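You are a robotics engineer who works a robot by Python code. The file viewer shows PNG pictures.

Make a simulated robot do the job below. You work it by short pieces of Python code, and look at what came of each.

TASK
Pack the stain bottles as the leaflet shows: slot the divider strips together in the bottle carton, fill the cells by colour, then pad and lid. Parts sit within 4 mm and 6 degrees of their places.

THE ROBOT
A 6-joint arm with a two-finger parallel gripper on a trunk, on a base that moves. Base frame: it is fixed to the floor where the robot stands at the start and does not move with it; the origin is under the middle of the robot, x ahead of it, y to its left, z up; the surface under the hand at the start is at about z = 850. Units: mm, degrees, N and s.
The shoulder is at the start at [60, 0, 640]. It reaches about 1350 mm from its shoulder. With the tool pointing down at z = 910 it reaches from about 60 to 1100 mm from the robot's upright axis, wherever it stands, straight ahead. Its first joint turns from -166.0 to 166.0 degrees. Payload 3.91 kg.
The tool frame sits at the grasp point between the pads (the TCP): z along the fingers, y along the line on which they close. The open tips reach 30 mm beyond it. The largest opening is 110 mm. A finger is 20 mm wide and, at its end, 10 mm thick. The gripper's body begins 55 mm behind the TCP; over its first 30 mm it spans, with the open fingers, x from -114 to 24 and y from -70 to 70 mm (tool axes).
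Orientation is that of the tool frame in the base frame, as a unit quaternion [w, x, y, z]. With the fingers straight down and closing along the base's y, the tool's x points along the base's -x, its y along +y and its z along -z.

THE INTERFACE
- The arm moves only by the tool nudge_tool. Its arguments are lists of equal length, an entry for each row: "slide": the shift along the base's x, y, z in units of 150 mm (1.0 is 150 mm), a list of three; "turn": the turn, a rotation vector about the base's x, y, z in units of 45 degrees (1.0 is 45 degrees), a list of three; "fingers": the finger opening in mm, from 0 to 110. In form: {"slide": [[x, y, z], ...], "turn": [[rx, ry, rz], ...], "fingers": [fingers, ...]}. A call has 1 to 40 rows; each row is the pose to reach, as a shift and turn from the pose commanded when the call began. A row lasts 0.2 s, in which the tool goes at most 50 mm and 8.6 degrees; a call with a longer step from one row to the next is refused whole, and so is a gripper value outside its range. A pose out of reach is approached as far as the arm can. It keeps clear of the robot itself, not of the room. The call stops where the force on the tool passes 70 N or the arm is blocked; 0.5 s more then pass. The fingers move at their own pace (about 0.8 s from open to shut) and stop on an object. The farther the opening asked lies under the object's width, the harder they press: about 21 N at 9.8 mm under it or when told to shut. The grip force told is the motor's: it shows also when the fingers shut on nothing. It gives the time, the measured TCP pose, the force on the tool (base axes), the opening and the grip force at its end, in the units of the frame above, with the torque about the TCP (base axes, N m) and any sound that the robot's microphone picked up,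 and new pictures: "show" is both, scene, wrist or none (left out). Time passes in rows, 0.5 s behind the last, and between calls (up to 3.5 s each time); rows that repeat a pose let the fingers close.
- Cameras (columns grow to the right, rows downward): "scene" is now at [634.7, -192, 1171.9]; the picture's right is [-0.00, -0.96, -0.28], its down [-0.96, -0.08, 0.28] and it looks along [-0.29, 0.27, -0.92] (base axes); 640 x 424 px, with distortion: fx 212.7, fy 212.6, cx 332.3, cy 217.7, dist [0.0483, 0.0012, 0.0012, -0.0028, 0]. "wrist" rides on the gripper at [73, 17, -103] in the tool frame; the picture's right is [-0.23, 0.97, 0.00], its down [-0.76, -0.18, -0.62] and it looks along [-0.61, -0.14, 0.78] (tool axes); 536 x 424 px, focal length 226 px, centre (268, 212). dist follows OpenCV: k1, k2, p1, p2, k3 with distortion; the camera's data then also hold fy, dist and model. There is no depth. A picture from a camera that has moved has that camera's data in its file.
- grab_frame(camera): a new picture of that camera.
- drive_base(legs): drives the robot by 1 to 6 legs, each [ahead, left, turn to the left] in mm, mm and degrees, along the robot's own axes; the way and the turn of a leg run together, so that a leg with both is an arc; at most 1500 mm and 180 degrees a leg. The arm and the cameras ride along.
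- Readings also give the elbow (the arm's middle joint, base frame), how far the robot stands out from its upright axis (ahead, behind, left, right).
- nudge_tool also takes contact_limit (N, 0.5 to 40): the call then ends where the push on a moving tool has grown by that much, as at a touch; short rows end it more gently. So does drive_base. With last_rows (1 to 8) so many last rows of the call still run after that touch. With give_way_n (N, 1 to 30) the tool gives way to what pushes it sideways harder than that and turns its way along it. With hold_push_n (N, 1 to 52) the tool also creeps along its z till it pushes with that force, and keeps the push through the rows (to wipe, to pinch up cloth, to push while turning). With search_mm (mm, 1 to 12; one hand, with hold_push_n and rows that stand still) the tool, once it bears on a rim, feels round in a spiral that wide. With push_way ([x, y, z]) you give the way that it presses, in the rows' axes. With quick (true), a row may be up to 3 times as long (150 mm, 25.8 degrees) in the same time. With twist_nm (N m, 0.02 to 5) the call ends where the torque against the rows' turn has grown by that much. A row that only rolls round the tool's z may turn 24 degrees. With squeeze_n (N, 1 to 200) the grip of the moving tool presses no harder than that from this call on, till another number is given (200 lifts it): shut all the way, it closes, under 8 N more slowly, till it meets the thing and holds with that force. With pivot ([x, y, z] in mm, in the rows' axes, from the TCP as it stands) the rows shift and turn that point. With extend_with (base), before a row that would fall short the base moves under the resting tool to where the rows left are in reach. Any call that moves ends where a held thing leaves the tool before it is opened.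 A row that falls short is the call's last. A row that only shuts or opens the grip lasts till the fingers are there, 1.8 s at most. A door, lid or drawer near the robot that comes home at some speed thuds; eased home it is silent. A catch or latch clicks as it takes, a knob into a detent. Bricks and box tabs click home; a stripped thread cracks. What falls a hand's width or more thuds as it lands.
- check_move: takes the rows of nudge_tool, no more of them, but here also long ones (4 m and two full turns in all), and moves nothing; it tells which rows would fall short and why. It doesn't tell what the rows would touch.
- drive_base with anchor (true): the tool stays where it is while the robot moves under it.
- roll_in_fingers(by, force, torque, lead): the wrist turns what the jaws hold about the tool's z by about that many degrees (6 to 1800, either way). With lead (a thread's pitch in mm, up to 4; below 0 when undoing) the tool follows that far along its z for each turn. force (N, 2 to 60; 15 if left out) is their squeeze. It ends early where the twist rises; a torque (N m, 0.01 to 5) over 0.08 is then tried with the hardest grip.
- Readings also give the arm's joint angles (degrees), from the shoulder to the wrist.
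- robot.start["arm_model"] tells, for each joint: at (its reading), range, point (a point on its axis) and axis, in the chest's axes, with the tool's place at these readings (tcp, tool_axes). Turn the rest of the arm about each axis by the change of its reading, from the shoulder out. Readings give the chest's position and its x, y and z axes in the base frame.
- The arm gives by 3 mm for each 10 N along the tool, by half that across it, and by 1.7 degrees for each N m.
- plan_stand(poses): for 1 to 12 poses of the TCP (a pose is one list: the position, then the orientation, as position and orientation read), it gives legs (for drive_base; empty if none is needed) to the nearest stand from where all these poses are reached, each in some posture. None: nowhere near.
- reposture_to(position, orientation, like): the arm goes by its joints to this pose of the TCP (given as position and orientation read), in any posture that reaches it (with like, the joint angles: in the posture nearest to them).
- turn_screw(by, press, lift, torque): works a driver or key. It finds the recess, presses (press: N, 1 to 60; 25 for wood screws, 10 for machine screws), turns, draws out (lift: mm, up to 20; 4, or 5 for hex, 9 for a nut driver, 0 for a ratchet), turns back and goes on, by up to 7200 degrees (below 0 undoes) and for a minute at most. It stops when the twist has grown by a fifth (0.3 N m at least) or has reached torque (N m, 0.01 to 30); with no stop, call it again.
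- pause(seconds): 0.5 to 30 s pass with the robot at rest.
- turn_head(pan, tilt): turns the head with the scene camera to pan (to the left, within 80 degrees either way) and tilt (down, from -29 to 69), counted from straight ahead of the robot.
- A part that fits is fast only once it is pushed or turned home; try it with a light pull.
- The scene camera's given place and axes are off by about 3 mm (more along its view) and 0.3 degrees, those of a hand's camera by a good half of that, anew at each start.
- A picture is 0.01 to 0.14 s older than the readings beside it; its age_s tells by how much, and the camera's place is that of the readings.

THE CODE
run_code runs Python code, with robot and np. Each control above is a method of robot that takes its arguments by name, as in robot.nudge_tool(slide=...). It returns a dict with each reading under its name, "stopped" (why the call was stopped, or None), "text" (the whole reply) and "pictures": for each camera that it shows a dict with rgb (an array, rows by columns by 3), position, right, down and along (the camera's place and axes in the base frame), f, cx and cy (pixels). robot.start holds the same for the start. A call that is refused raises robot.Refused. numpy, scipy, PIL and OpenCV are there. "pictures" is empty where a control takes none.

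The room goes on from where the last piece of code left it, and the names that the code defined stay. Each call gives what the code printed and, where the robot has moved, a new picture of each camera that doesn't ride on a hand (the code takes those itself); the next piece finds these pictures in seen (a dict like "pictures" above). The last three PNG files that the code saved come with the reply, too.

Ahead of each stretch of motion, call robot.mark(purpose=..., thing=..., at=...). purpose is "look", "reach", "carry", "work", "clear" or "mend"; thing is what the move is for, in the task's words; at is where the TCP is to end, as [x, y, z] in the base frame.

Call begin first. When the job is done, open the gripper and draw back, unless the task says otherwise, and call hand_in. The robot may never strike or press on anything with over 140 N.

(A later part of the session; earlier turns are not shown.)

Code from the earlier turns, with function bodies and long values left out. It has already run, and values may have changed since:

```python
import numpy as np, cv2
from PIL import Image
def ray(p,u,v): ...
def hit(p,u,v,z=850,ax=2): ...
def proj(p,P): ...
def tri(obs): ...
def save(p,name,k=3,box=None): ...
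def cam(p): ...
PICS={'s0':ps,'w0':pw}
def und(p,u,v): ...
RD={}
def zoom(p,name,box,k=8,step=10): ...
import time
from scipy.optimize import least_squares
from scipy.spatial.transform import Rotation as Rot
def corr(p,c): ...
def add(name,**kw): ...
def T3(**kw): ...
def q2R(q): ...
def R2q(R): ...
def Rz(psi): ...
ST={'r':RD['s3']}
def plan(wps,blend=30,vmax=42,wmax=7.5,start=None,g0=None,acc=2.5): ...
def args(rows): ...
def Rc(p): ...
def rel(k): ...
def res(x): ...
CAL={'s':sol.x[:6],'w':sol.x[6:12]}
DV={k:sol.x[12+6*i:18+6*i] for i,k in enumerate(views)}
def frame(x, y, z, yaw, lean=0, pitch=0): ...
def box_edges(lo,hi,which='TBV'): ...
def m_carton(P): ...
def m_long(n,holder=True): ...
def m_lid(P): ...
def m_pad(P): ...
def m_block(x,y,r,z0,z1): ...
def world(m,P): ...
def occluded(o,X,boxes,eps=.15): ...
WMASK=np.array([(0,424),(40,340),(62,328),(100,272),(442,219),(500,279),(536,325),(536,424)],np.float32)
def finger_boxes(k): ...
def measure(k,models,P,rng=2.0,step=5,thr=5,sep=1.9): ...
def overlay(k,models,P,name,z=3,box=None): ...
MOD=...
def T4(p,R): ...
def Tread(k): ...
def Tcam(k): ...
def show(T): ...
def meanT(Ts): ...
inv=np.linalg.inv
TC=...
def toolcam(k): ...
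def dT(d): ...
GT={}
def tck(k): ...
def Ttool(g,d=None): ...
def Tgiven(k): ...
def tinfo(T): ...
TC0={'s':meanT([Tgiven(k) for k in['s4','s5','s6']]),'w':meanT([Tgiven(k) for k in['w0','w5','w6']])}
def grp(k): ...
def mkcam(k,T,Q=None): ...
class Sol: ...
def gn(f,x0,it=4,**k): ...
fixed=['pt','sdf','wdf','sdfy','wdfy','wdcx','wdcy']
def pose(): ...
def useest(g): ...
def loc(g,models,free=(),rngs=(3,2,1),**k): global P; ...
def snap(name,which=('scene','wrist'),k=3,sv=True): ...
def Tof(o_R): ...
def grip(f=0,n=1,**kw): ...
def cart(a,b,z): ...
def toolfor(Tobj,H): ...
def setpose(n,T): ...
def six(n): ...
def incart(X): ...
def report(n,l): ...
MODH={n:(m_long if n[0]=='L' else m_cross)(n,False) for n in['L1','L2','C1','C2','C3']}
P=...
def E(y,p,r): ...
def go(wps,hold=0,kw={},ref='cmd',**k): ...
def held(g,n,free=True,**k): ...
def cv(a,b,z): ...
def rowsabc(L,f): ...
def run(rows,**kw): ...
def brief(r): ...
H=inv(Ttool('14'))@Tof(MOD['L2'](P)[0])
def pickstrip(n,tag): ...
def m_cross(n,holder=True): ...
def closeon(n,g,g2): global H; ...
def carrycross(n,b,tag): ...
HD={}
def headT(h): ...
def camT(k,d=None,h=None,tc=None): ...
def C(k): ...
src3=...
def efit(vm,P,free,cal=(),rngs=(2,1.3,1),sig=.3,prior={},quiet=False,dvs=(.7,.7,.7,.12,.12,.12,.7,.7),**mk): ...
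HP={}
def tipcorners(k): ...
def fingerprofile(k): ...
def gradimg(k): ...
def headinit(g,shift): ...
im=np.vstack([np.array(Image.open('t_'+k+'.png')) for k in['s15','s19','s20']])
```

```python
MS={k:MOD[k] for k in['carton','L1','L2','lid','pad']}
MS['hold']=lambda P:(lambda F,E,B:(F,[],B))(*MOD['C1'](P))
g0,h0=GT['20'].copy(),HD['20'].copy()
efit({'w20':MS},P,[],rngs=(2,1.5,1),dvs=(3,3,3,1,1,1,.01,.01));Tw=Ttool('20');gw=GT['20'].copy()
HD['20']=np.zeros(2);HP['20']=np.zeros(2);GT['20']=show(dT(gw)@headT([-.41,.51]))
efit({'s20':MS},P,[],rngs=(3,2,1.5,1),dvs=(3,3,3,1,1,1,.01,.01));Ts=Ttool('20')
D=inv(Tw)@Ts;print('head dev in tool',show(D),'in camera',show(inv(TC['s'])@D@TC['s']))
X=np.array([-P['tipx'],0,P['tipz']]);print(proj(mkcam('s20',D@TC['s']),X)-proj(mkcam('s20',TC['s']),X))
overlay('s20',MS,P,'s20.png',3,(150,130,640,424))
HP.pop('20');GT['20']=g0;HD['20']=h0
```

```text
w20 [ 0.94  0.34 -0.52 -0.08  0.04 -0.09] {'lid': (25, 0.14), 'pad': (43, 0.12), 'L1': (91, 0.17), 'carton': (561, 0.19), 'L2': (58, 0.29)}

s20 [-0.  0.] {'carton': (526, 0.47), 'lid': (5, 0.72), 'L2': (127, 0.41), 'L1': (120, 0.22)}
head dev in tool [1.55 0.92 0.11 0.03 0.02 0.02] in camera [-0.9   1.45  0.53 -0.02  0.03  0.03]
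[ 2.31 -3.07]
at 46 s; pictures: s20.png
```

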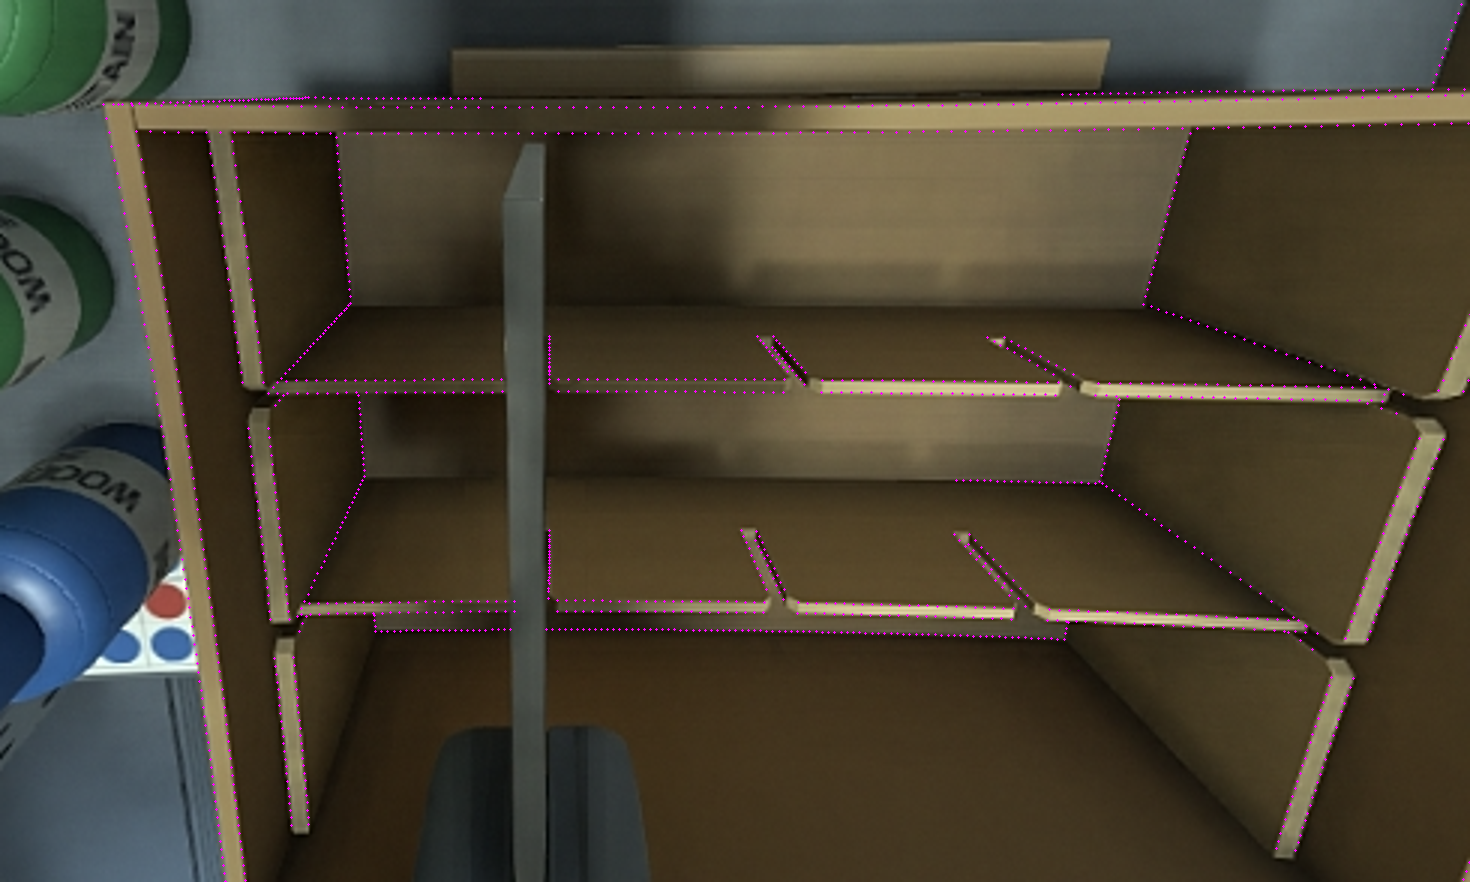

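```python
def camT(k,d=None,h=None,tc=None,Q=None):
    tc=tc or TC;Q=Q or P;g=grp(k);T=Ttool(g,d)
    if k[0]=='w': return T@tc['w']
    T=T@tc[tck(k)];T[:3,3]+=[Q['wx'],Q['wy'],0];return T
exec(src3.replace("camT(k,d[:6],d[6:],tc)","camT(k,d[:6],d[6:],tc,Q)"))
HD.clear();P['wx'],P['wy']=cv(-1.7,-.5,0)[:2]
TC['s'][:3,3]-=Rz(-79.7).inv().apply([P['wx'],P['wy'],0])
def only_occ(m): return lambda P:(lambda F,E,B:(F,[],B))(*m(P))
def frozen(m,P0):
    out=m(dict(P0));return lambda P:out
for k in['x','y','yaw']:P['L3'+k]=dict(x=639.4,y=32.47,yaw=10.35)[k];P['C0'+k]=dict(x=642.53,y=-262.13,yaw=10.35)[k]
for k in['x','y','yaw','z','lean','pit']:P['L4'+k]=dict(x=409.05,y=-12.63,yaw=10.33,z=999.8,lean=0,pit=.35)[k];P['L5'+k]=dict(x=464.57,y=.93,yaw=10.56,z=997.78,lean=.35,pit=-.2)[k]
P['L1lean']=0;P['L1pit']=P['L2pit']=0;P.pop('L1z');P.pop('L2z')
def m_in(n):
    f=m_long(n,False)
    return lambda P:f({**P,n+'z':P['czf']+P['sh']})
MOD['L1']=m_in('L1');MOD['L2']=m_in('L2')
M0=dict(MOD,L1=m_long('L0'),L2=m_long('L3'),C1=m_cross('C0'))
vm={k:M0 for k in['s4','s5','s6','s7','w0','w5','w6','w7','s18','w18']}
M9=dict(M0,L1=m_long('L4',False));M15=dict(M0,L1=MOD['L1'],L2=m_long('L5',False))
vm.update(s9=M9,w9=M9,s15=M15,w15=M15,s20=dict(MOD),w20=dict(MOD))
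GT['20']=gw
fr=[k for k in P if k not in fixed+['tipx','tipy','tipz','L1pit','L2pit','C2lean','C3lean']]
t0=time.time()
P=efit(vm,P,fr,cal=('s','w'),rngs=(2,1.3,1),sep=2.3,prior=dict(sdcx=.4,sdcy=.4,C1pit=.4,L4pit=.3,L5pit=.3,C2yaw=.2,C3yaw=.2));print(time.time()-t0)
useest('20');print(tinfo(Ttool('20')));H=inv(Ttool('20'))@Tof(MOD['C1'](P)[0]);print('in hand',show(H));report('C1',P['Cl'])
for n in['L1','L2']:print(n,incart([P[n+'x'],P[n+'y'],0]))
```

```text
cx 437.78(0.45), cy -4.13(0.45), cyaw 10.32(0.08), cW 176.15(0.28), cL 241.06(0.39), ct 3.85(0.02), czt 944.55(1.28), zm 862.65(1.30), czf 866.70(1.30), czl 924.46(1.28), ctl 4.00(0.02), pitch 56.94(0.11), sw 4.11(0.03), Ll 230.91(0.38), st 2.92(0.01), sh 49.85(0.09), pitchL 57.07(0.10), L1x 409.50(0.47), L1y -9.10(0.46), L1yaw 10.38(0.08), L2x 465.23(0.43), L2y 0.98(0.45), L2yaw 10.32(0.08), Cl 165.95(0.28), C1x 426.89(0.51), C1y 51.60(0.49), C1yaw 100.50(0.09), C2x 678.26(0.49), C2y -255.54(0.51), C2yaw 10.49(0.08), C3x 713.72(0.51), C3y -249.07(0.53), C3yaw 10.32(0.08), lW 184.49(0.31), lL 249.86(0.41), lh 33.36(0.09), lx 525.34(0.48), ly -289.66(0.52), lyaw 12.13(0.08), pW 164.12(0.28), pL 221.22(0.37), px 481.21(0.50), py -298.89(0.53), pz 899.35(1.29), pyaw 12.04(0.08), L1lean 0.02(0.07), L2lean -0.02(0.11), C1lean -0.52(0.08), sdcx -0.29(0.05), sdcy -0.31(0.07), L0x 590.52(0.42), L0y 23.49(0.44), L0yaw 10.32(0.08), L0lean 0.14(0.07), C1z 997.49(1.36), C1pit -0.26(0.25), wx -1.26(0.03), wy -0.87(0.03), L3x 639.75(0.44), C0x 642.56(0.47), L3y 32.48(0.46), C0y -262.07(0.51), L3yaw 10.31(0.08), C0yaw 10.35(0.08), L4x 409.51(0.47), L5x 464.83(0.44), L4y -12.38(0.48), L5y 1.08(0.46), L4yaw 10.33(0.08), L5yaw 10.57(0.08), L4z 1000.21(1.30), L5z 998.42(1.30), L4lean 0.03(0.05), L5lean 0.27(0.06), L4pit 0.22(0.18), L5pit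 -0.48(0.19)
TC s [-89.5   -0.83 -36.55 -11.68  11.93 -89.24]
TC w [  75.07   17.3  -104.73  -27.33  -34.67   98.78]
s4 [-0. -0.] {'lid': (100, 0.76), 'pad': (103, 0.65), 'L2': (77, 0.85), 'L1': (30, 1.31), 'C1': (31, 1.27), 'carton': (371, 0.36), 'C3': (62, 0.9), 'C2': (47, 0.94)}
s5 [0. 0.] {'lid': (83, 0.21), 'pad': (109, 0.18), 'L2': (78, 0.25), 'L1': (32, 0.08), 'C1': (50, 0.06), 'carton': (277, 0.24), 'C3': (46, 0.22), 'C2': (57, 0.18)}
s6 [ 0. -0.] {'carton': (391, 0.22), 'lid': (90, 0.18), 'L2': (124, 0.22), 'L1': (50, 0.17)}
s7 [-0. -0.] {'carton': (13, 0.23), 'L2': (149, 0.24), 'L1': (29, 0.27)}
w0 [-0.91  0.37 -0.14  0.12  0.    0.06] {'lid': (74, 0.17), 'pad': (82, 0.07), 'L2': (20, 0.05), 'L1': (25, 0.15), 'C1': (11, 0.4), 'carton': (135, 0.15), 'C3': (3, 0.23), 'C2': (11, 0.66)}
w5 [-0.24  0.02  0.22 -0.02 -0.07 -0.03] {'lid': (78, 0.12), 'pad': (60, 0.14), 'L2': (52, 0.1), 'L1': (54, 0.18), 'C1': (5, 0.22), 'carton': (211, 0.13), 'C3': (5, 0.42), 'C2': (6, 0.1)}
w6 [-0.15  0.64 -0.07  0.13 -0.    0.01] {'carton': (219, 0.17), 'lid': (6, 0.16), 'L2': (73, 0.24), 'L1': (98, 0.19)}
w7 [ 0.19  0.16 -0.28  0.05  0.08  0.15] {'carton': (119, 0.19), 'L2': (112, 0.2), 'L1': (101, 0.21)}
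s18 [0. 0.] {'lid': (82, 0.43), 'pad': (16, 0.12), 'C1': (66, 0.23), 'C3': (28, 2.69), 'C2': (125, 0.34)}
w18 [ 0.6  -0.32  1.   -0.04 -0.03 -0.  ] {'lid': (75, 0.41), 'pad': (80, 0.13), 'C1': (118, 0.13), 'C3': (122, 0.18), 'C2': (103, 0.22)}
s9 [0. 0.] {'carton': (715, 0.27), 'lid': (71, 0.28), 'L2': (74, 0.14), 'L1': (100, 0.26)}
w9 [-0.51  0.25  0.27  0.   -0.01 -0.06] {'carton': (295, 0.18), 'L2': (46, 0.14), 'L1': (92, 0.14)}
s15 [-0.  0.] {'carton': (664, 0.25), 'lid': (68, 0.23), 'L2': (104, 0.3), 'L1': (145, 0.17)}
w15 [ 0.09 -0.79 -0.58  0.09 -0.04 -0.06] {'carton': (318, 0.19), 'lid': (3, 0.23), 'L2': (90, 0.13), 'L1': (109, 0.11)}
s20 [ 0. -0.] {'lid': (4, 0.23), 'L1': (146, 0.25), 'C1': (56, 0.23), 'carton': (371, 0.18), 'L2': (172, 0.2)}
w20 [ 0.51  0.19 -0.8  -0.12  0.04 -0.1 ] {'lid': (23, 0.1), 'pad': (44, 0.15), 'L2': (88, 0.22), 'L1': (118, 0.09), 'C1': (82, 0.22), 'carton': (556, 0.18), 'C3': (1, 0.03), 'C2': (7, 0.28)}
49.00513219833374
[ 429.57   51.89 1007.5    10.42    0.13    0.35]
in hand [  2.66   0.13  10.02 127.08 126.91   0.26]
C1 end [ 82.48  57.47 948.02] top [ 82.25  57.02 997.87]
C1 end [-83.47  56.97 947.26] top [-83.69  56.52 997.1 ]
L1 [-28.71   0.17   0.  ]
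L2 [27.92  0.1   0.  ]
at 46 s; pictures: none, as the robot has not moved
```

```python
def crosspose(n):
    (o,R),_,_=MOD[n](P);e=np.array([incart(o+R@[0,b,-P['sh']]) for b in(-28.5,28.5)]);return e
def insertcross(n,b,g1,g2):
    e=crosspose(n);am=(incart([P['L1x'],P['L1y'],0])[0]+incart([P['L2x'],P['L2y'],0])[0])/2
    da=am*.5-e[:,0].mean();db=b-e[:,1].mean();dyaw=(P['cyaw']+90-P[n+'yaw']);dyaw=dyaw*.7 if abs(dyaw)>.3 else 0
    D=e[:,2].mean()-(P['czf']+P['sh']+5);print('corr',da,db,dyaw,D)
    robot.mark(purpose='work',thing='cross divider strip',at=list(pose()[0]+cv(da,db,-(e[:,2].mean()-P['czf']))))
    r=run(rowsabc([(da,db,-z,0,0,dyaw) for z in (.8,2.5,6,11,16,21,D-1.5,D)],0),contact_limit=3)
    snap(g1,k=2);held(g1,n,sep=2.3);e=crosspose(n);print(e)
    if r['stopped'] or np.abs(e[:,1]-b).max()>1.2 or abs(e[:,0].mean()-am)>1.2: return False
    da=(am-e[:,0].mean())*.7;db=(b-e[:,1].mean())*.7;D=e[:,2].mean()-P['czf']+1.2
    r=run(rowsabc([(da,db,-z) for z in list(np.arange(2.5,D-3,5))+[D-2,D]],0),contact_limit=6)
    snap(g2,k=2);held(g2,n,sep=2.3);return True
insertcross('C1',57.2,'21','22')
```

```text
corr 0.29617729967529094 -0.020937570560903396 0 26.09733384422168
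t 48.1 pose [429.8   51.9  982.3   10.33   0.09   0.24] F [-0.9, 0.6, -0.2] M [0.02, -0.03, -0.01] gap 1.9 grip 20.7 stop None
   read-cmd [-0.07 -0.31  0.31 -0.02 -0.09  0.07]
C1x 427.41(0.08), C1y 51.55(0.05), C1z 972.53(0.43), C1yaw 100.47(0.04), C1lean -0.49(0.08), C1pit -0.37(0.19)
s21 [0. 0.] {'carton': (467, 0.34), 'L2': (193, 0.19), 'L1': (176, 0.21), 'C1': (58, 0.26)}
w21 [-0.12 -0.08 -0.2  -0.08  0.05 -0.08] {'lid': (20, 0.17), 'pad': (33, 0.13), 'L2': (85, 0.15), 'L1': (129, 0.15), 'C1': (79, 0.18), 'carton': (491, 0.22), 'C3': (1, 0.16), 'C2': (9, 0.45)}
true [429.94  51.84 982.5   10.41   0.14   0.32] read [429.8   51.9  982.3   10.33   0.09   0.24]
C1 end [ 83.07  57.27 923.23] top [ 82.75  56.84 973.07]
C1 end [-82.87  56.85 922.15] top [-83.19  56.42 971.99]
[[ 28.6   57.13 922.87]
 [-28.4   56.99 922.5 ]]
t 50.9 pose [429.6   52.2  926.3   10.33   0.21   0.25] F [-1.7, -0.6, 6.0] M [0.06, -0.09, 0.01] gap 1.9 grip 21.3 stop None
   read-cmd [ 0.09 -0.05  1.5  -0.03  0.02  0.07]
C1x 426.97(0.10), C1y 52.10(0.05), C1z 916.62(0.49), C1yaw 100.43(0.06), C1lean -0.47(0.13), C1pit -0.32(0.28)
s22 [0. 0.] {'carton': (367, 0.62), 'L2': (261, 0.43), 'C1': (45, 0.29)}
w22 [ 0.08  0.18 -0.24 -0.14  0.06 -0.03] {'lid': (8, 0.34), 'pad': (2, 0.5), 'L2': (108, 0.5), 'L1': (188, 0.3), 'C1': (72, 0.14), 'carton': (431, 0.25), 'C3': (1, 0.59), 'C2': (12, 0.69)}
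true [429.49  52.36 926.54  10.36   0.27   0.38] read [429.6   52.2  926.3   10.33   0.21   0.25]
C1 end [ 82.69  57.82 867.23] top [ 82.42  57.41 917.08]
C1 end [-83.25  57.51 866.31] top [-83.52  57.1  916.16]
at 51 s; pictures: scene, w21.png, s22.png, w22.png
```

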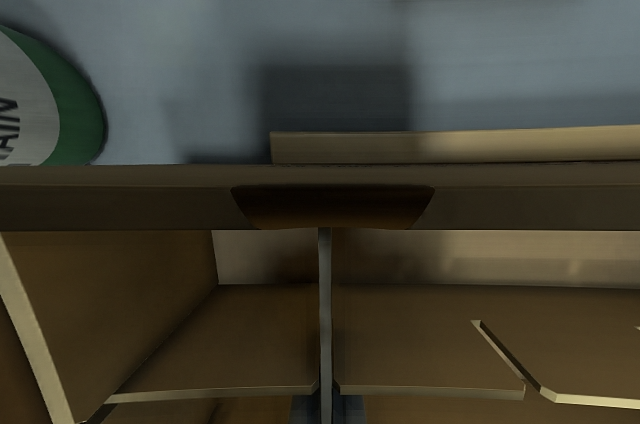

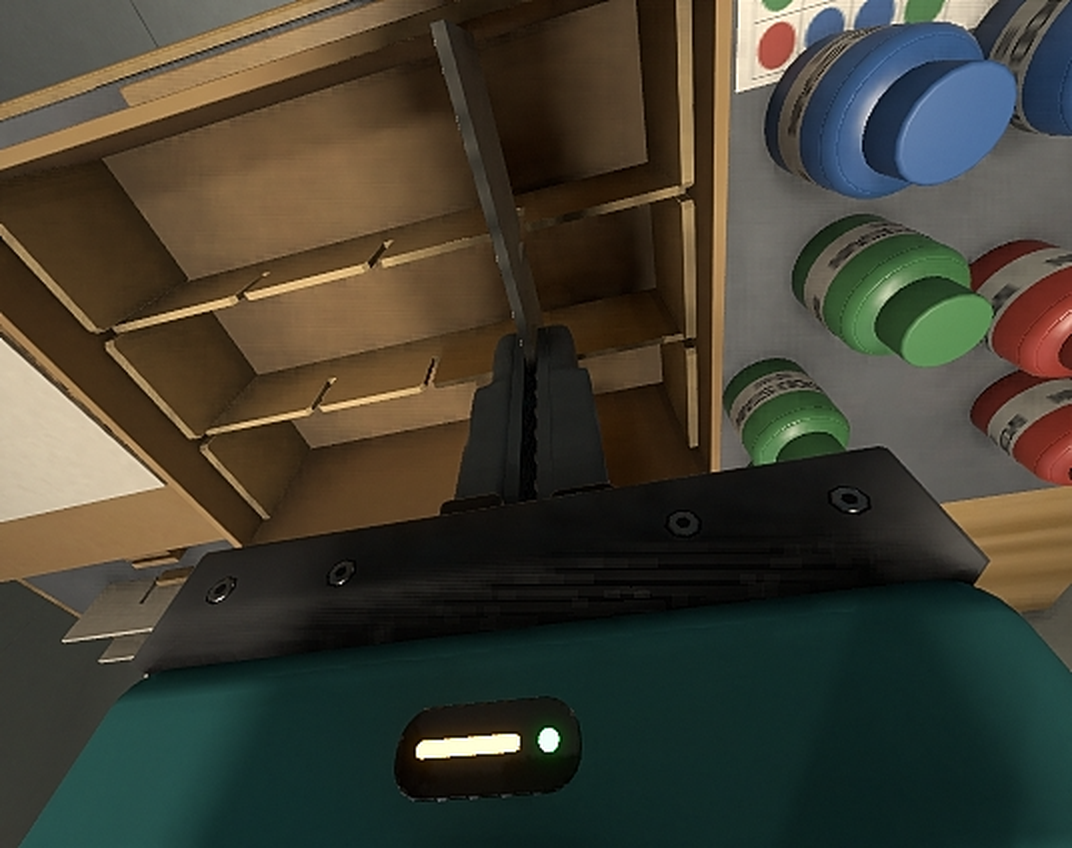

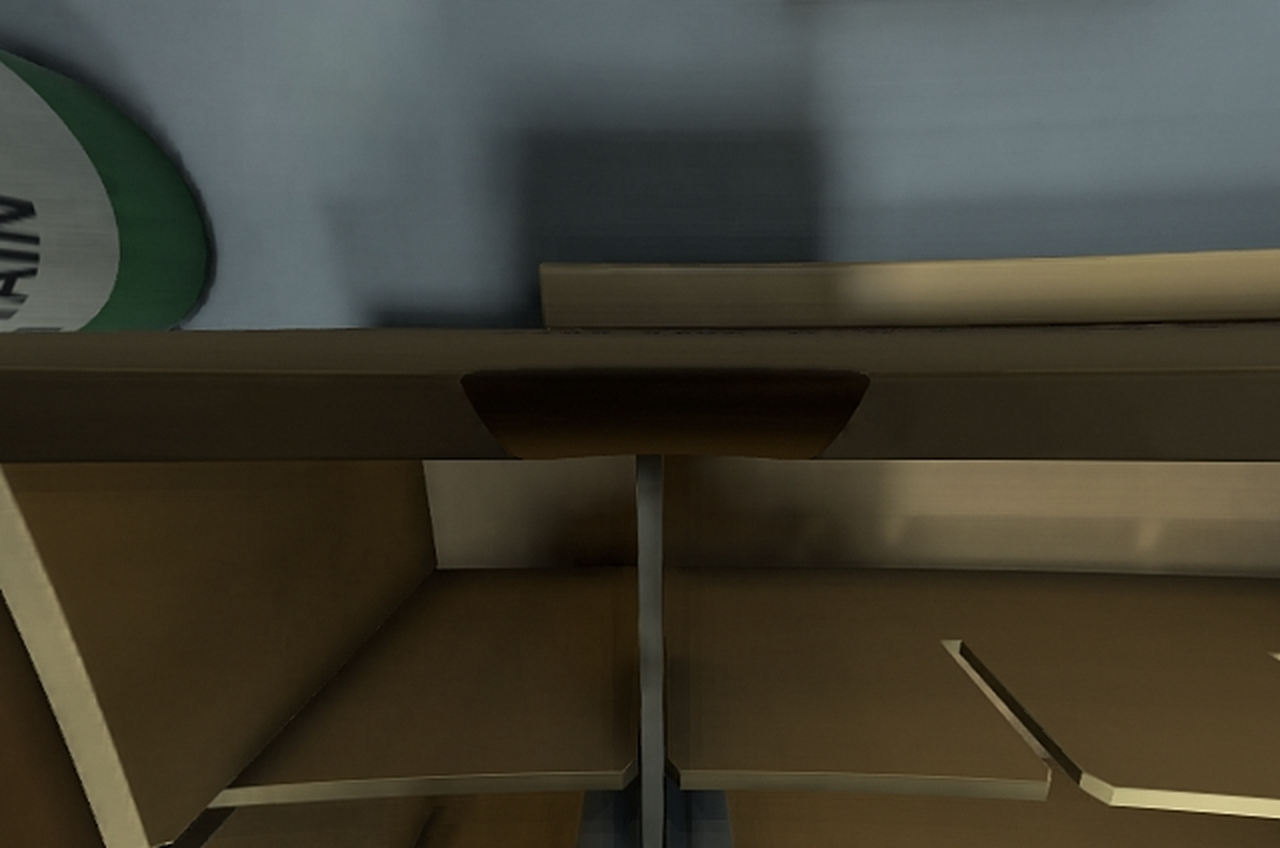

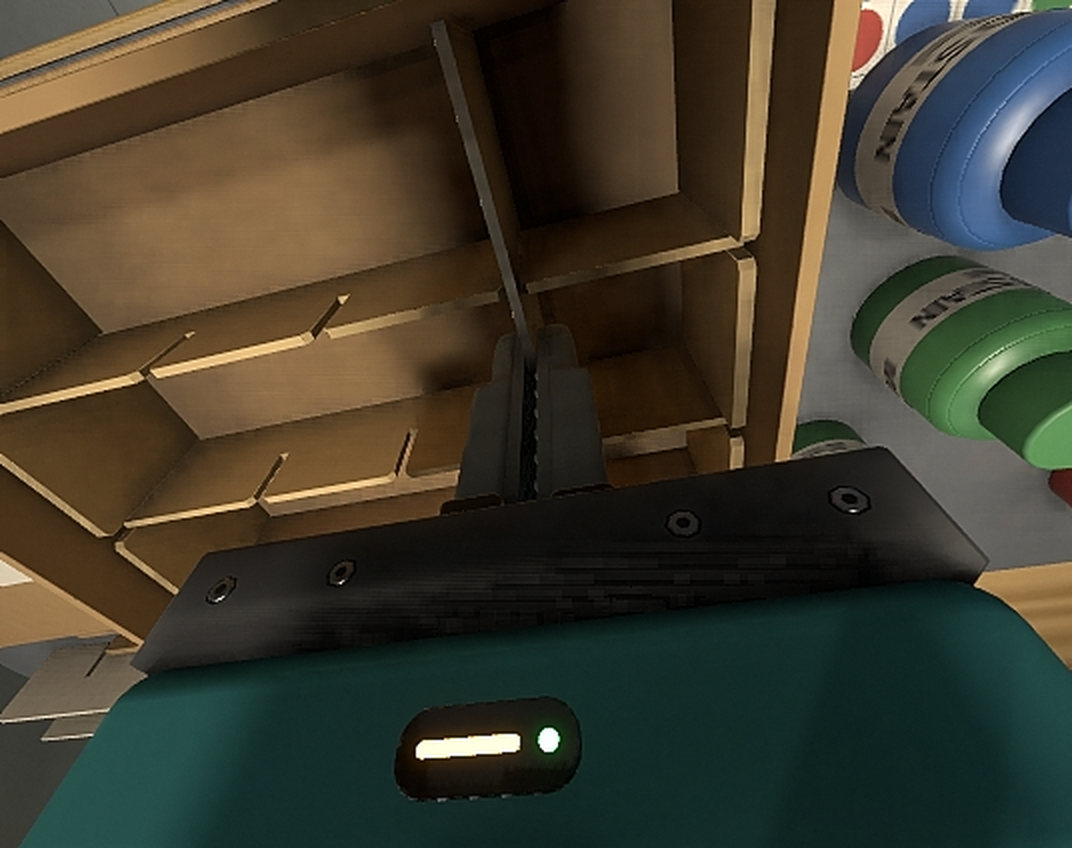

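```python
def pickstrip(n,tag,off=(0,0,0)):
    p,R=ST['cmd']
    robot.mark(purpose='clear',thing='cross divider strip',at=list(p+[0,0,70]))
    run([[0,0,1,0,0,0,16]])
    p,R=ST['cmd']
    q=np.array([P[n+'x'],P[n+'y'],923.5])+off
    robot.mark(purpose='reach',thing='cross divider strip',at=list(q))
    go([(p+[0,0,25],None,16),(p+[0,0,85],None,16),(q+[0,0,80],Rz(10.35-90),18),(q+[0,0,25],None,18),(q,None,16)],blend=[5,30,35,5],vmax=40,hold=1,acc=3)
    snap(tag,k=2)
    others={k:(m if k==n else only_occ(m)) for k,m in MOD.items() if k[0]=='C'}
    loc(tag,dict(others,lid=MOD['lid'],pad=MOD['pad']),free=[n+'x',n+'y',n+'yaw'],prior={n+'x':1,n+'y':1,n+'yaw':.2},rngs=(4,2,1))
    Hh=inv(Ttool(tag))@Tof(MOD[n](P)[0]);print('strip in tool',show(Hh));return Hh
Hh=pickstrip('C2','23',(-1,.5,0))
overlay('s23',MOD,P,'s23.png',2)
```

```text
t 51.5 pose [429.2   52.3  925.3   10.33   0.21   0.25] F [0.2, -0.1, 0.7] M [-0.03, 0.04, -0.04] gap 16.0 grip 0.0 stop None
   read-cmd [-0.31  0.05 -0.5  -0.03  0.02  0.07]
t 56.6 pose [ 677.1 -255.2  923.1  -79.7    0.     0. ] F [-0.5, 0.0, 0.2] M [0.0, 0.02, -0.01] gap 15.6 grip 0.0 stop None
   read-cmd [-0.16 -0.16 -0.4   0.    0.   -0.05]
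C2x 678.50(0.10), C2y -257.99(0.23), C2yaw 10.85(0.07)
s23 [0. 0.] {'lid': (82, 0.67), 'C2': (42, 0.79)}
w23 [-1.83  0.16  0.03 -0.2  -0.19  0.66] {'lid': (82, 0.68), 'pad': (59, 0.64), 'C2': (78, 0.59)}
true [ 677.59 -256.97  923.07  -80.36   -0.19    0.2 ] read [ 677.1 -255.2  923.1  -79.7    0.     0. ]
strip in tool [  -1.12    0.69   10.58 -128.43 -125.74    0.01]
at 57 s; pictures: scene, w23.png, s23.png
```

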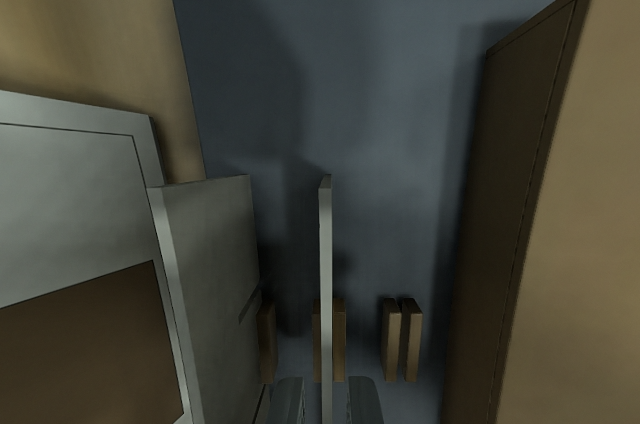

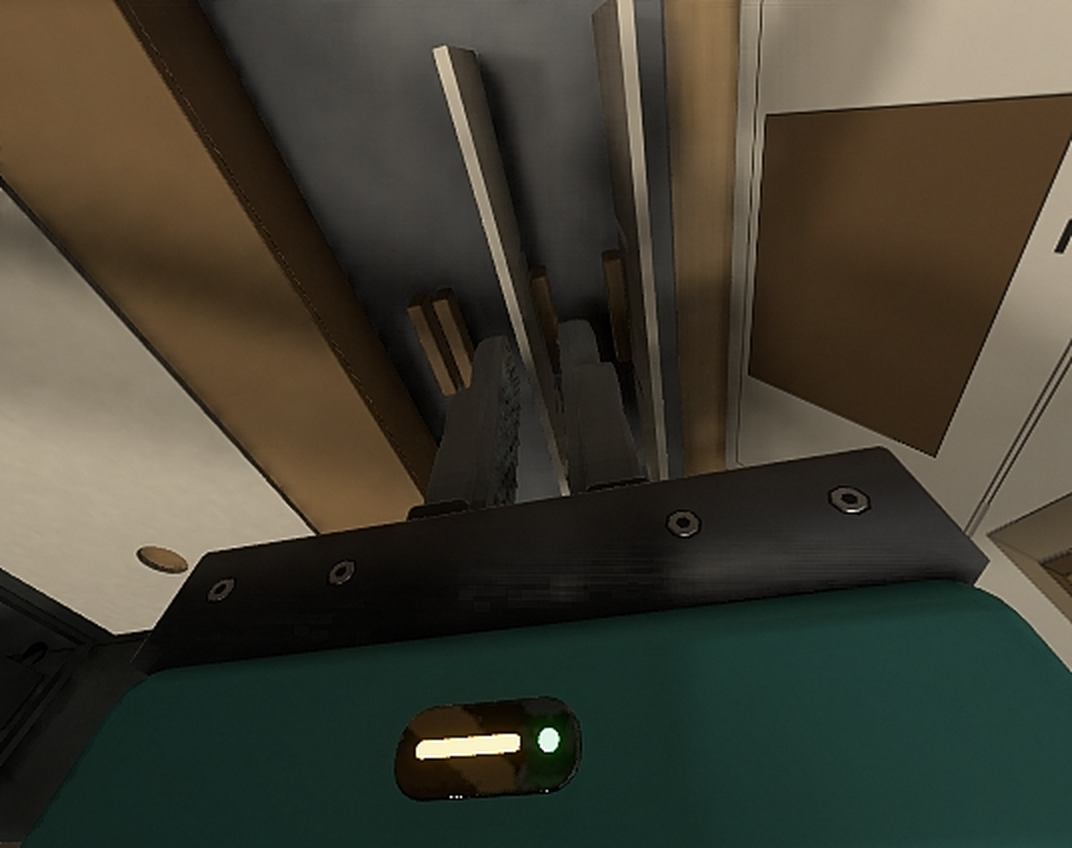

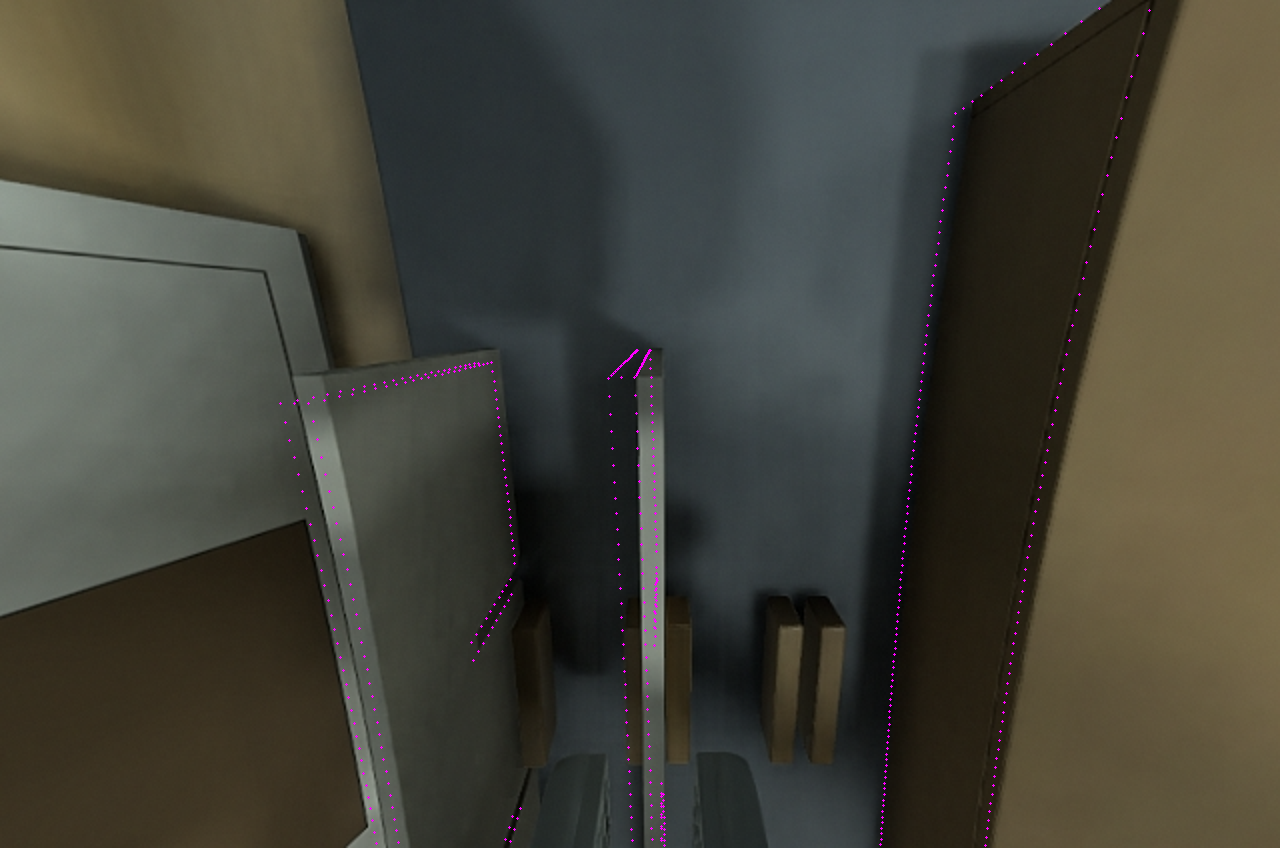

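```python
def samples(k,models,P,n=14):
    p=C(k);H_,W_=p['rgb'].shape[:2];boxes=finger_boxes(k);Xs=[];Ts=[]
    for m in models.values():
        F,E_,B=m(P);boxes+=[(F,lo,hi) for lo,hi in B]
    for m in models.values():
        for a,b in world(m,P):
            L=np.linalg.norm(b-a);t=(np.arange(max(2,int(L/4)))+.5)/max(2,int(L/4));Xs.append(a+t[:,None]*(b-a));Ts.append(np.tile((b-a)/L,(len(t),1)))
    X=np.vstack(Xs);T=np.vstack(Ts);ok=(X-p['position'])@p['along']>22;X,T=X[ok],T[ok];uv=proj(p,X)
    ok=~occluded(p['position'],X,boxes)&(uv[:,0]>4)&(uv[:,0]<W_-5)&(uv[:,1]>4)&(uv[:,1]<H_-5)
    if k[0]=='w': ok&=np.array([cv2.pointPolygonTest(WMASK,(float(u),float(v)),False)<0 for u,v in uv])
    X,T,uv=X[ok],T[ok],uv[ok];tg=proj(p,X+.1*T)-uv;tg/=np.linalg.norm(tg,axis=1)[:,None]
    return p,X,tg[:,::-1]*[1,-1]
def coarse(g,models,R=3,Rz_=1.5,st=.5,cams='sw'):
    GT[g]=np.zeros(6);gr=np.array([[x,y,z] for x in np.arange(-R,R+.01,st) for y in np.arange(-R,R+.01,st) for z in np.arange(-Rz_,Rz_+.01,.75)]);sc=np.zeros(len(gr))
    Rm=Ttool(g)[:3,:3]
    for c in cams:
        p,X,nr=samples(c+g,models,P)
        if len(X)==0:continue
        im=cv2.GaussianBlur(p['rgb'].astype(np.float32),(0,0),1.0);gx=cv2.Sobel(im,-1,1,0)/8;gy=cv2.Sobel(im,-1,0,1)/8
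        uv=proj(p,X[None]-(gr@Rm.T)[:,None]).astype(np.float32)
        a=cv2.remap(gx,uv[...,0],uv[...,1],cv2.INTER_LINEAR)*nr[None,:,:1]+cv2.remap(gy,uv[...,0],uv[...,1],cv2.INTER_LINEAR)*nr[None,:,1:]
        sc+=np.sqrt(np.linalg.norm(a,axis=2)).sum(1)
    GT[g][:3]=gr[np.argmax(sc)];print('coarse',GT[g][:3])
P.update(C2x=678.1,C2y=-255.55,C2yaw=10.35,C3x=713.6,C3y=-249.07,C3yaw=10.35)
def locpick(n,tag):
    ms={k:m for k,m in MOD.items() if k in('C2','C3','lid','pad') and (k[0]!='C' or k>=n)}
    coarse(tag,ms);loc(tag,ms,free=[n+'x',n+'y',n+'yaw'],prior={n+'x':.5,n+'y':.5,n+'yaw':.1},rngs=(2.5,1.5,1),sep=2.3)
    Hh=inv(Ttool(tag))@Tof(MOD[n](P)[0]);print('strip in tool',show(Hh));return Hh
locpick('C2','23');overlay('s23',MOD,P,'s23.png',2)
```

```text
coarse [0.5 1.5 0. ]
C2x 678.01(0.03), C2y -255.73(0.06), C2yaw 10.33(0.02)
s23 [0. 0.] {'C3': (134, 0.34), 'lid': (110, 0.75), 'C2': (52, 0.16)}
w23 [ 0.55  1.58  0.11  0.08  0.05 -0.01] {'C3': (114, 0.19), 'lid': (93, 0.3), 'pad': (60, 0.19), 'C2': (96, 0.17)}
true [ 678.55 -254.37  922.99  -79.69    0.05   -0.08] read [ 677.1 -255.2  923.1  -79.7    0.     0. ]
strip in tool [ -1.24  -0.76  10.5  127.23 127.19  -0.05]
at 57 s; pictures: s23.png
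```

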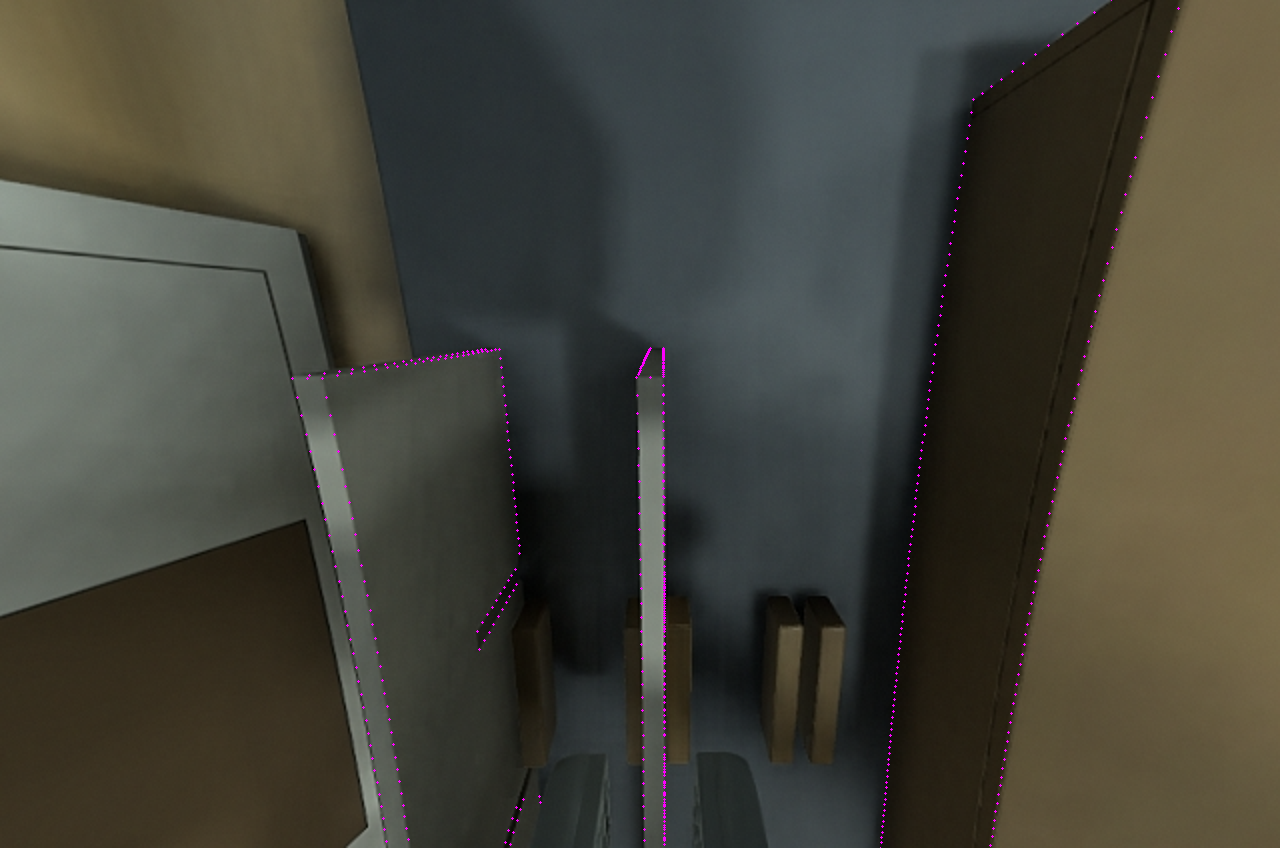

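```python
def closeon(n,g):
    global H
    Hh=inv(Ttool(g))@Tof(MOD[n](P)[0]);dy=(Hh@[0,0,-10,1])[1];d=Ttool(g)[:3,1]*dy*.7
    run([np.r_[d,0,0,0,10],np.r_[d,0,0,0,0]]) if abs(dy)>.6 else grip(0,1)
    H=Hh.copy();H[1,3]=.1;H[:3,:3]=Rot.from_rotvec([127.2,127.05,0.15],degrees=True).as_matrix();MOD[n]=MODH[n]
def held(g,n,**k):
    GT[g]=np.zeros(6);setpose(n,Tread('s'+g)@H)
    ms={k:(only_occ(m) if k==n else m) for k,m in MOD.items()}
    coarse(g,ms);setpose(n,Ttool(g)@H);k.setdefault('sep',2.3)
    loc(g,ms,rngs=(2,1.3),quiet=True,**k);setpose(n,Ttool(g)@H)
    loc(g,MOD,free=six(n),prior={n+'pit':.4,n+'z':1},rngs=(3,1.5,1),**k);report(n,P['Ll' if n[0]=='L' else 'Cl'])
    print('in hand',show(inv(Ttool(g))@Tof(MOD[n](P)[0])))
closeon('C2','23')
carrycross('C2',0.15,'24')
overlay('s24',MOD,P,'s24.png',2);overlay('w24',MOD,P,'w24.png',2)
```

```text
t 57.3 pose [ 676.6  -255.4   923.3   -79.7     0.16    0.01] F [0.1, -0.6, 0.4] M [-0.01, 0.01, -0.01] gap 2.2 grip 21.3 stop None
   read-cmd [-0.15 -0.27 -0.2   0.16  0.01 -0.05]
[ 436.58   -4.28 1008.9 ]
t 62.3 pose [ 436.1    -4.7  1008.2    10.33    0.24   -0.09] F [-0.6, -0.3, 0.2] M [0.0, 0.01, 0.0] gap 1.8 grip 20.7 stop None
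   > mean force: [0.02, 0.22, -0.21]
   read-cmd [-0.48 -0.42 -0.7  -0.01  0.02  0.07]
coarse [ 0.    0.   -0.75]
true [ 435.97   -4.88 1008.99   10.42    0.2    -0.05] read [ 436.1    -4.7  1008.2    10.33    0.24   -0.09]
C2x 437.03(0.07), C2y -4.56(0.05), C2z 998.93(0.50), C2yaw 100.46(0.05), C2lean -0.11(0.09), C2pit -0.11(0.19)
s24 [0. 0.] {'lid': (39, 0.3), 'pad': (60, 0.28), 'L2': (146, 0.33), 'L1': (142, 0.23), 'C1': (111, 0.52), 'carton': (669, 0.34), 'C2': (56, 0.27)}
w24 [ 0.17 -0.16 -0.79 -0.04 -0.04 -0.09] {'lid': (68, 0.2), 'pad': (67, 0.19), 'L2': (88, 0.29), 'L1': (123, 0.1), 'C1': (88, 0.59), 'carton': (532, 0.17), 'C2': (71, 0.26)}
true [ 435.96   -4.88 1008.99   10.41    0.2    -0.05] read [ 436.1    -4.7  1008.2    10.33    0.24   -0.09]
C2 end [ 82.26   0.   949.24] top [ 82.16  -0.09 999.09]
C2 end [-83.69  -0.4  948.92] top [-83.78  -0.49 998.77]
in hand [ -1.15   0.13  10.06 127.1  126.99   0.17]
at 62 s; pictures: scene, s24.png, w24.png
```

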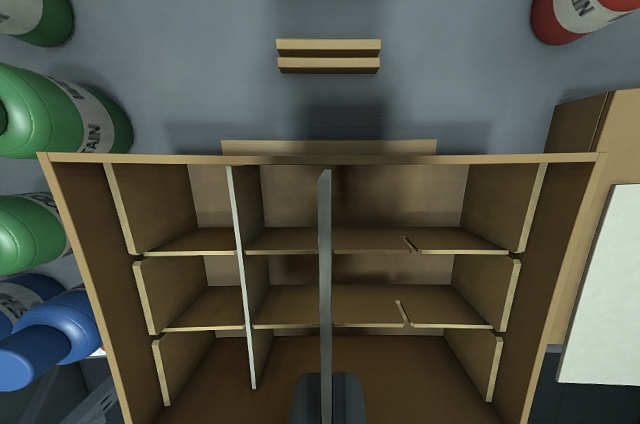

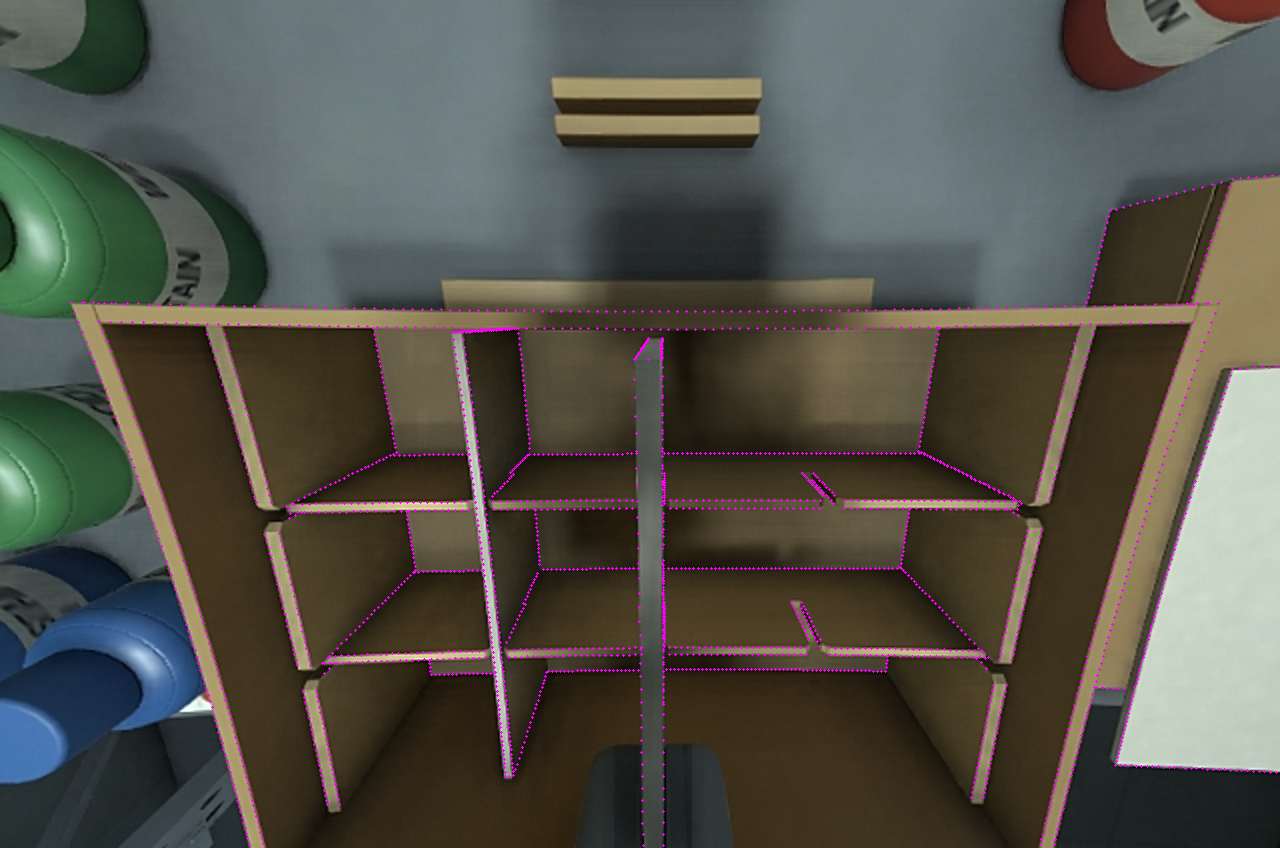

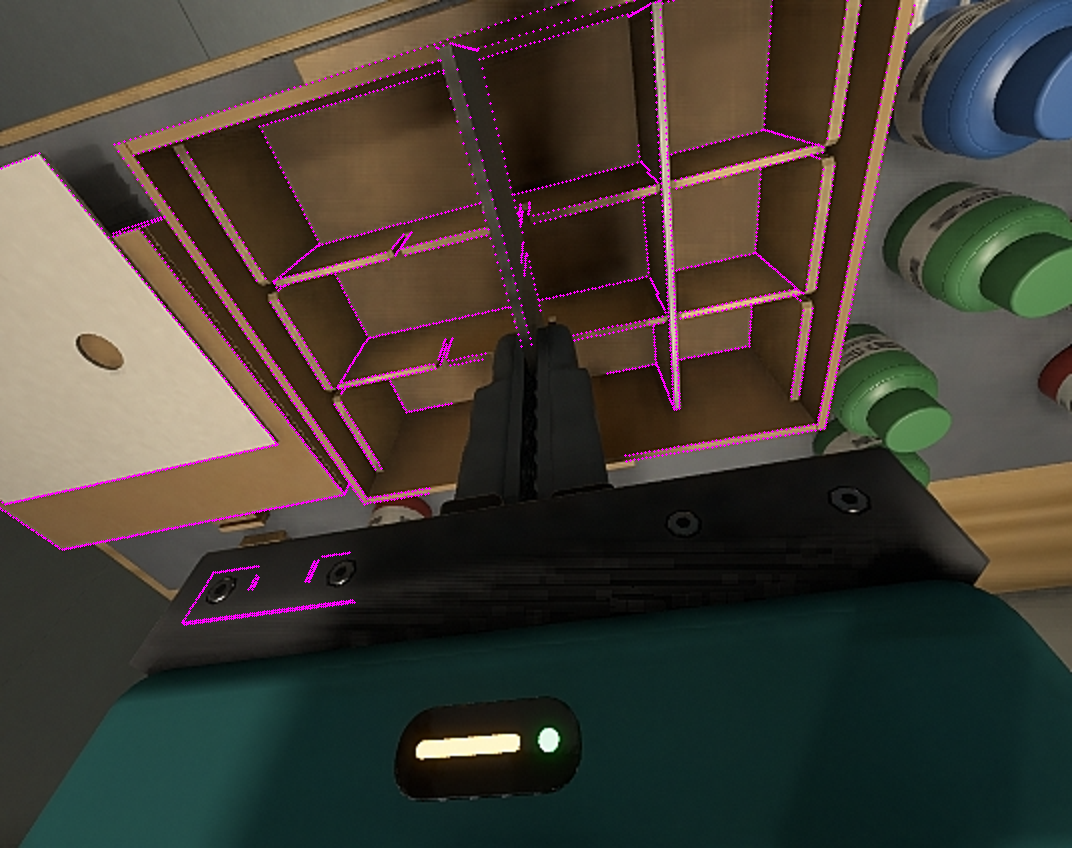

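```python
P['C1lean']=0;P['C1pit']=0
loc('24',MOD,free=['L1x','L1y','L1yaw','L2x','L2y','L2yaw','C1x','C1y','C1yaw','C1z'],rngs=(1.5,1),sep=2.3)
for n in['L1','L2','C1']:print(n,incart([P[n+'x'],P[n+'y'],0]))
bs=(incart([P['L1x'],P['L1y'],0])[1]+incart([P['L2x'],P['L2y'],0])[1])/2;print(bs)
insertcross('C2',bs,'25','26')
```

```text
L1x 409.52(0.03), L1y -8.68(0.10), L1yaw 10.38(0.02), L2x 465.48(0.04), L2y 1.50(0.14), L2yaw 10.32(0.02), C1x 426.94(0.41), C1y 52.68(0.10), C1yaw 100.48(0.05), C1z 916.29(0.27)
s24 [0. 0.] {'lid': (39, 0.24), 'pad': (60, 0.26), 'L2': (145, 0.16), 'L1': (142, 0.19), 'C1': (96, 0.11), 'carton': (673, 0.25), 'C2': (56, 0.33)}
w24 [ 0.05 -0.11 -0.79 -0.04 -0.04 -0.07] {'lid': (68, 0.19), 'pad': (67, 0.16), 'L2': (90, 0.16), 'L1': (124, 0.12), 'C1': (76, 0.2), 'carton': (531, 0.19), 'C2': (71, 0.27)}
true [ 436.08   -4.82 1008.99   10.4     0.2    -0.05] read [ 436.1    -4.7  1008.2    10.33    0.24   -0.09]
L1 [-28.62   0.59   0.  ]
L2 [28.26  0.57  0.  ]
C1 [-0.48 57.83  0.  ]
0.5800446369514312
corr 0.625570732636576 0.7778845528660505 0 27.537274744364936
t 64.2 pose [438.7   -2.6  994.4   10.33   0.36  -0.2 ] F [-0.9, -0.9, -0.8] M [0.0, 0.07, -0.04] gap 1.8 grip 21.1 stop stopped in row 7: the force on the tool changed by as much as was asked; the commanded pose now lies on the row's line, as far along as the tool got
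   read-cmd [ 1.64  0.8  -0.   -0.13  0.12  0.07]
coarse [ 1.   -1.    0.75]
true [437.72  -3.8  993.58  10.3    0.3   -0.14] read [438.7   -2.6  994.4   10.33   0.36  -0.2 ]
C2x 438.76(0.08), C2y -3.51(0.05), C2z 983.49(0.51), C2yaw 100.34(0.05), C2lean -0.05(0.09), C2pit -0.05(0.22)
s25 [0. 0.] {'lid': (25, 0.56), 'pad': (46, 0.26), 'L2': (178, 0.26), 'L1': (123, 0.38), 'C1': (107, 0.17), 'carton': (554, 0.28), 'C2': (56, 0.25)}
w25 [ 1.18 -1.    0.83 -0.06 -0.06  0.03] {'lid': (66, 0.2), 'pad': (64, 0.31), 'L2': (95, 0.17), 'L1': (134, 0.11), 'C1': (82, 0.17), 'carton': (536, 0.21), 'C2': (71, 0.25)}
true [437.72  -3.8  993.58  10.3    0.3   -0.14] read [438.7   -2.6  994.4   10.33   0.36  -0.2 ]
C2 end [ 84.09   0.5  933.71] top [ 84.05   0.46 983.55]
C2 end [-81.85   0.45 933.58] top [-81.89   0.41 983.42]
in hand [ -1.13   0.13  10.09 127.06 126.96   0.18]
[[ 29.62   0.48 933.66]
 [-27.38   0.47 933.62]]
at 64 s; pictures: scene, s25.png, w25.png
```

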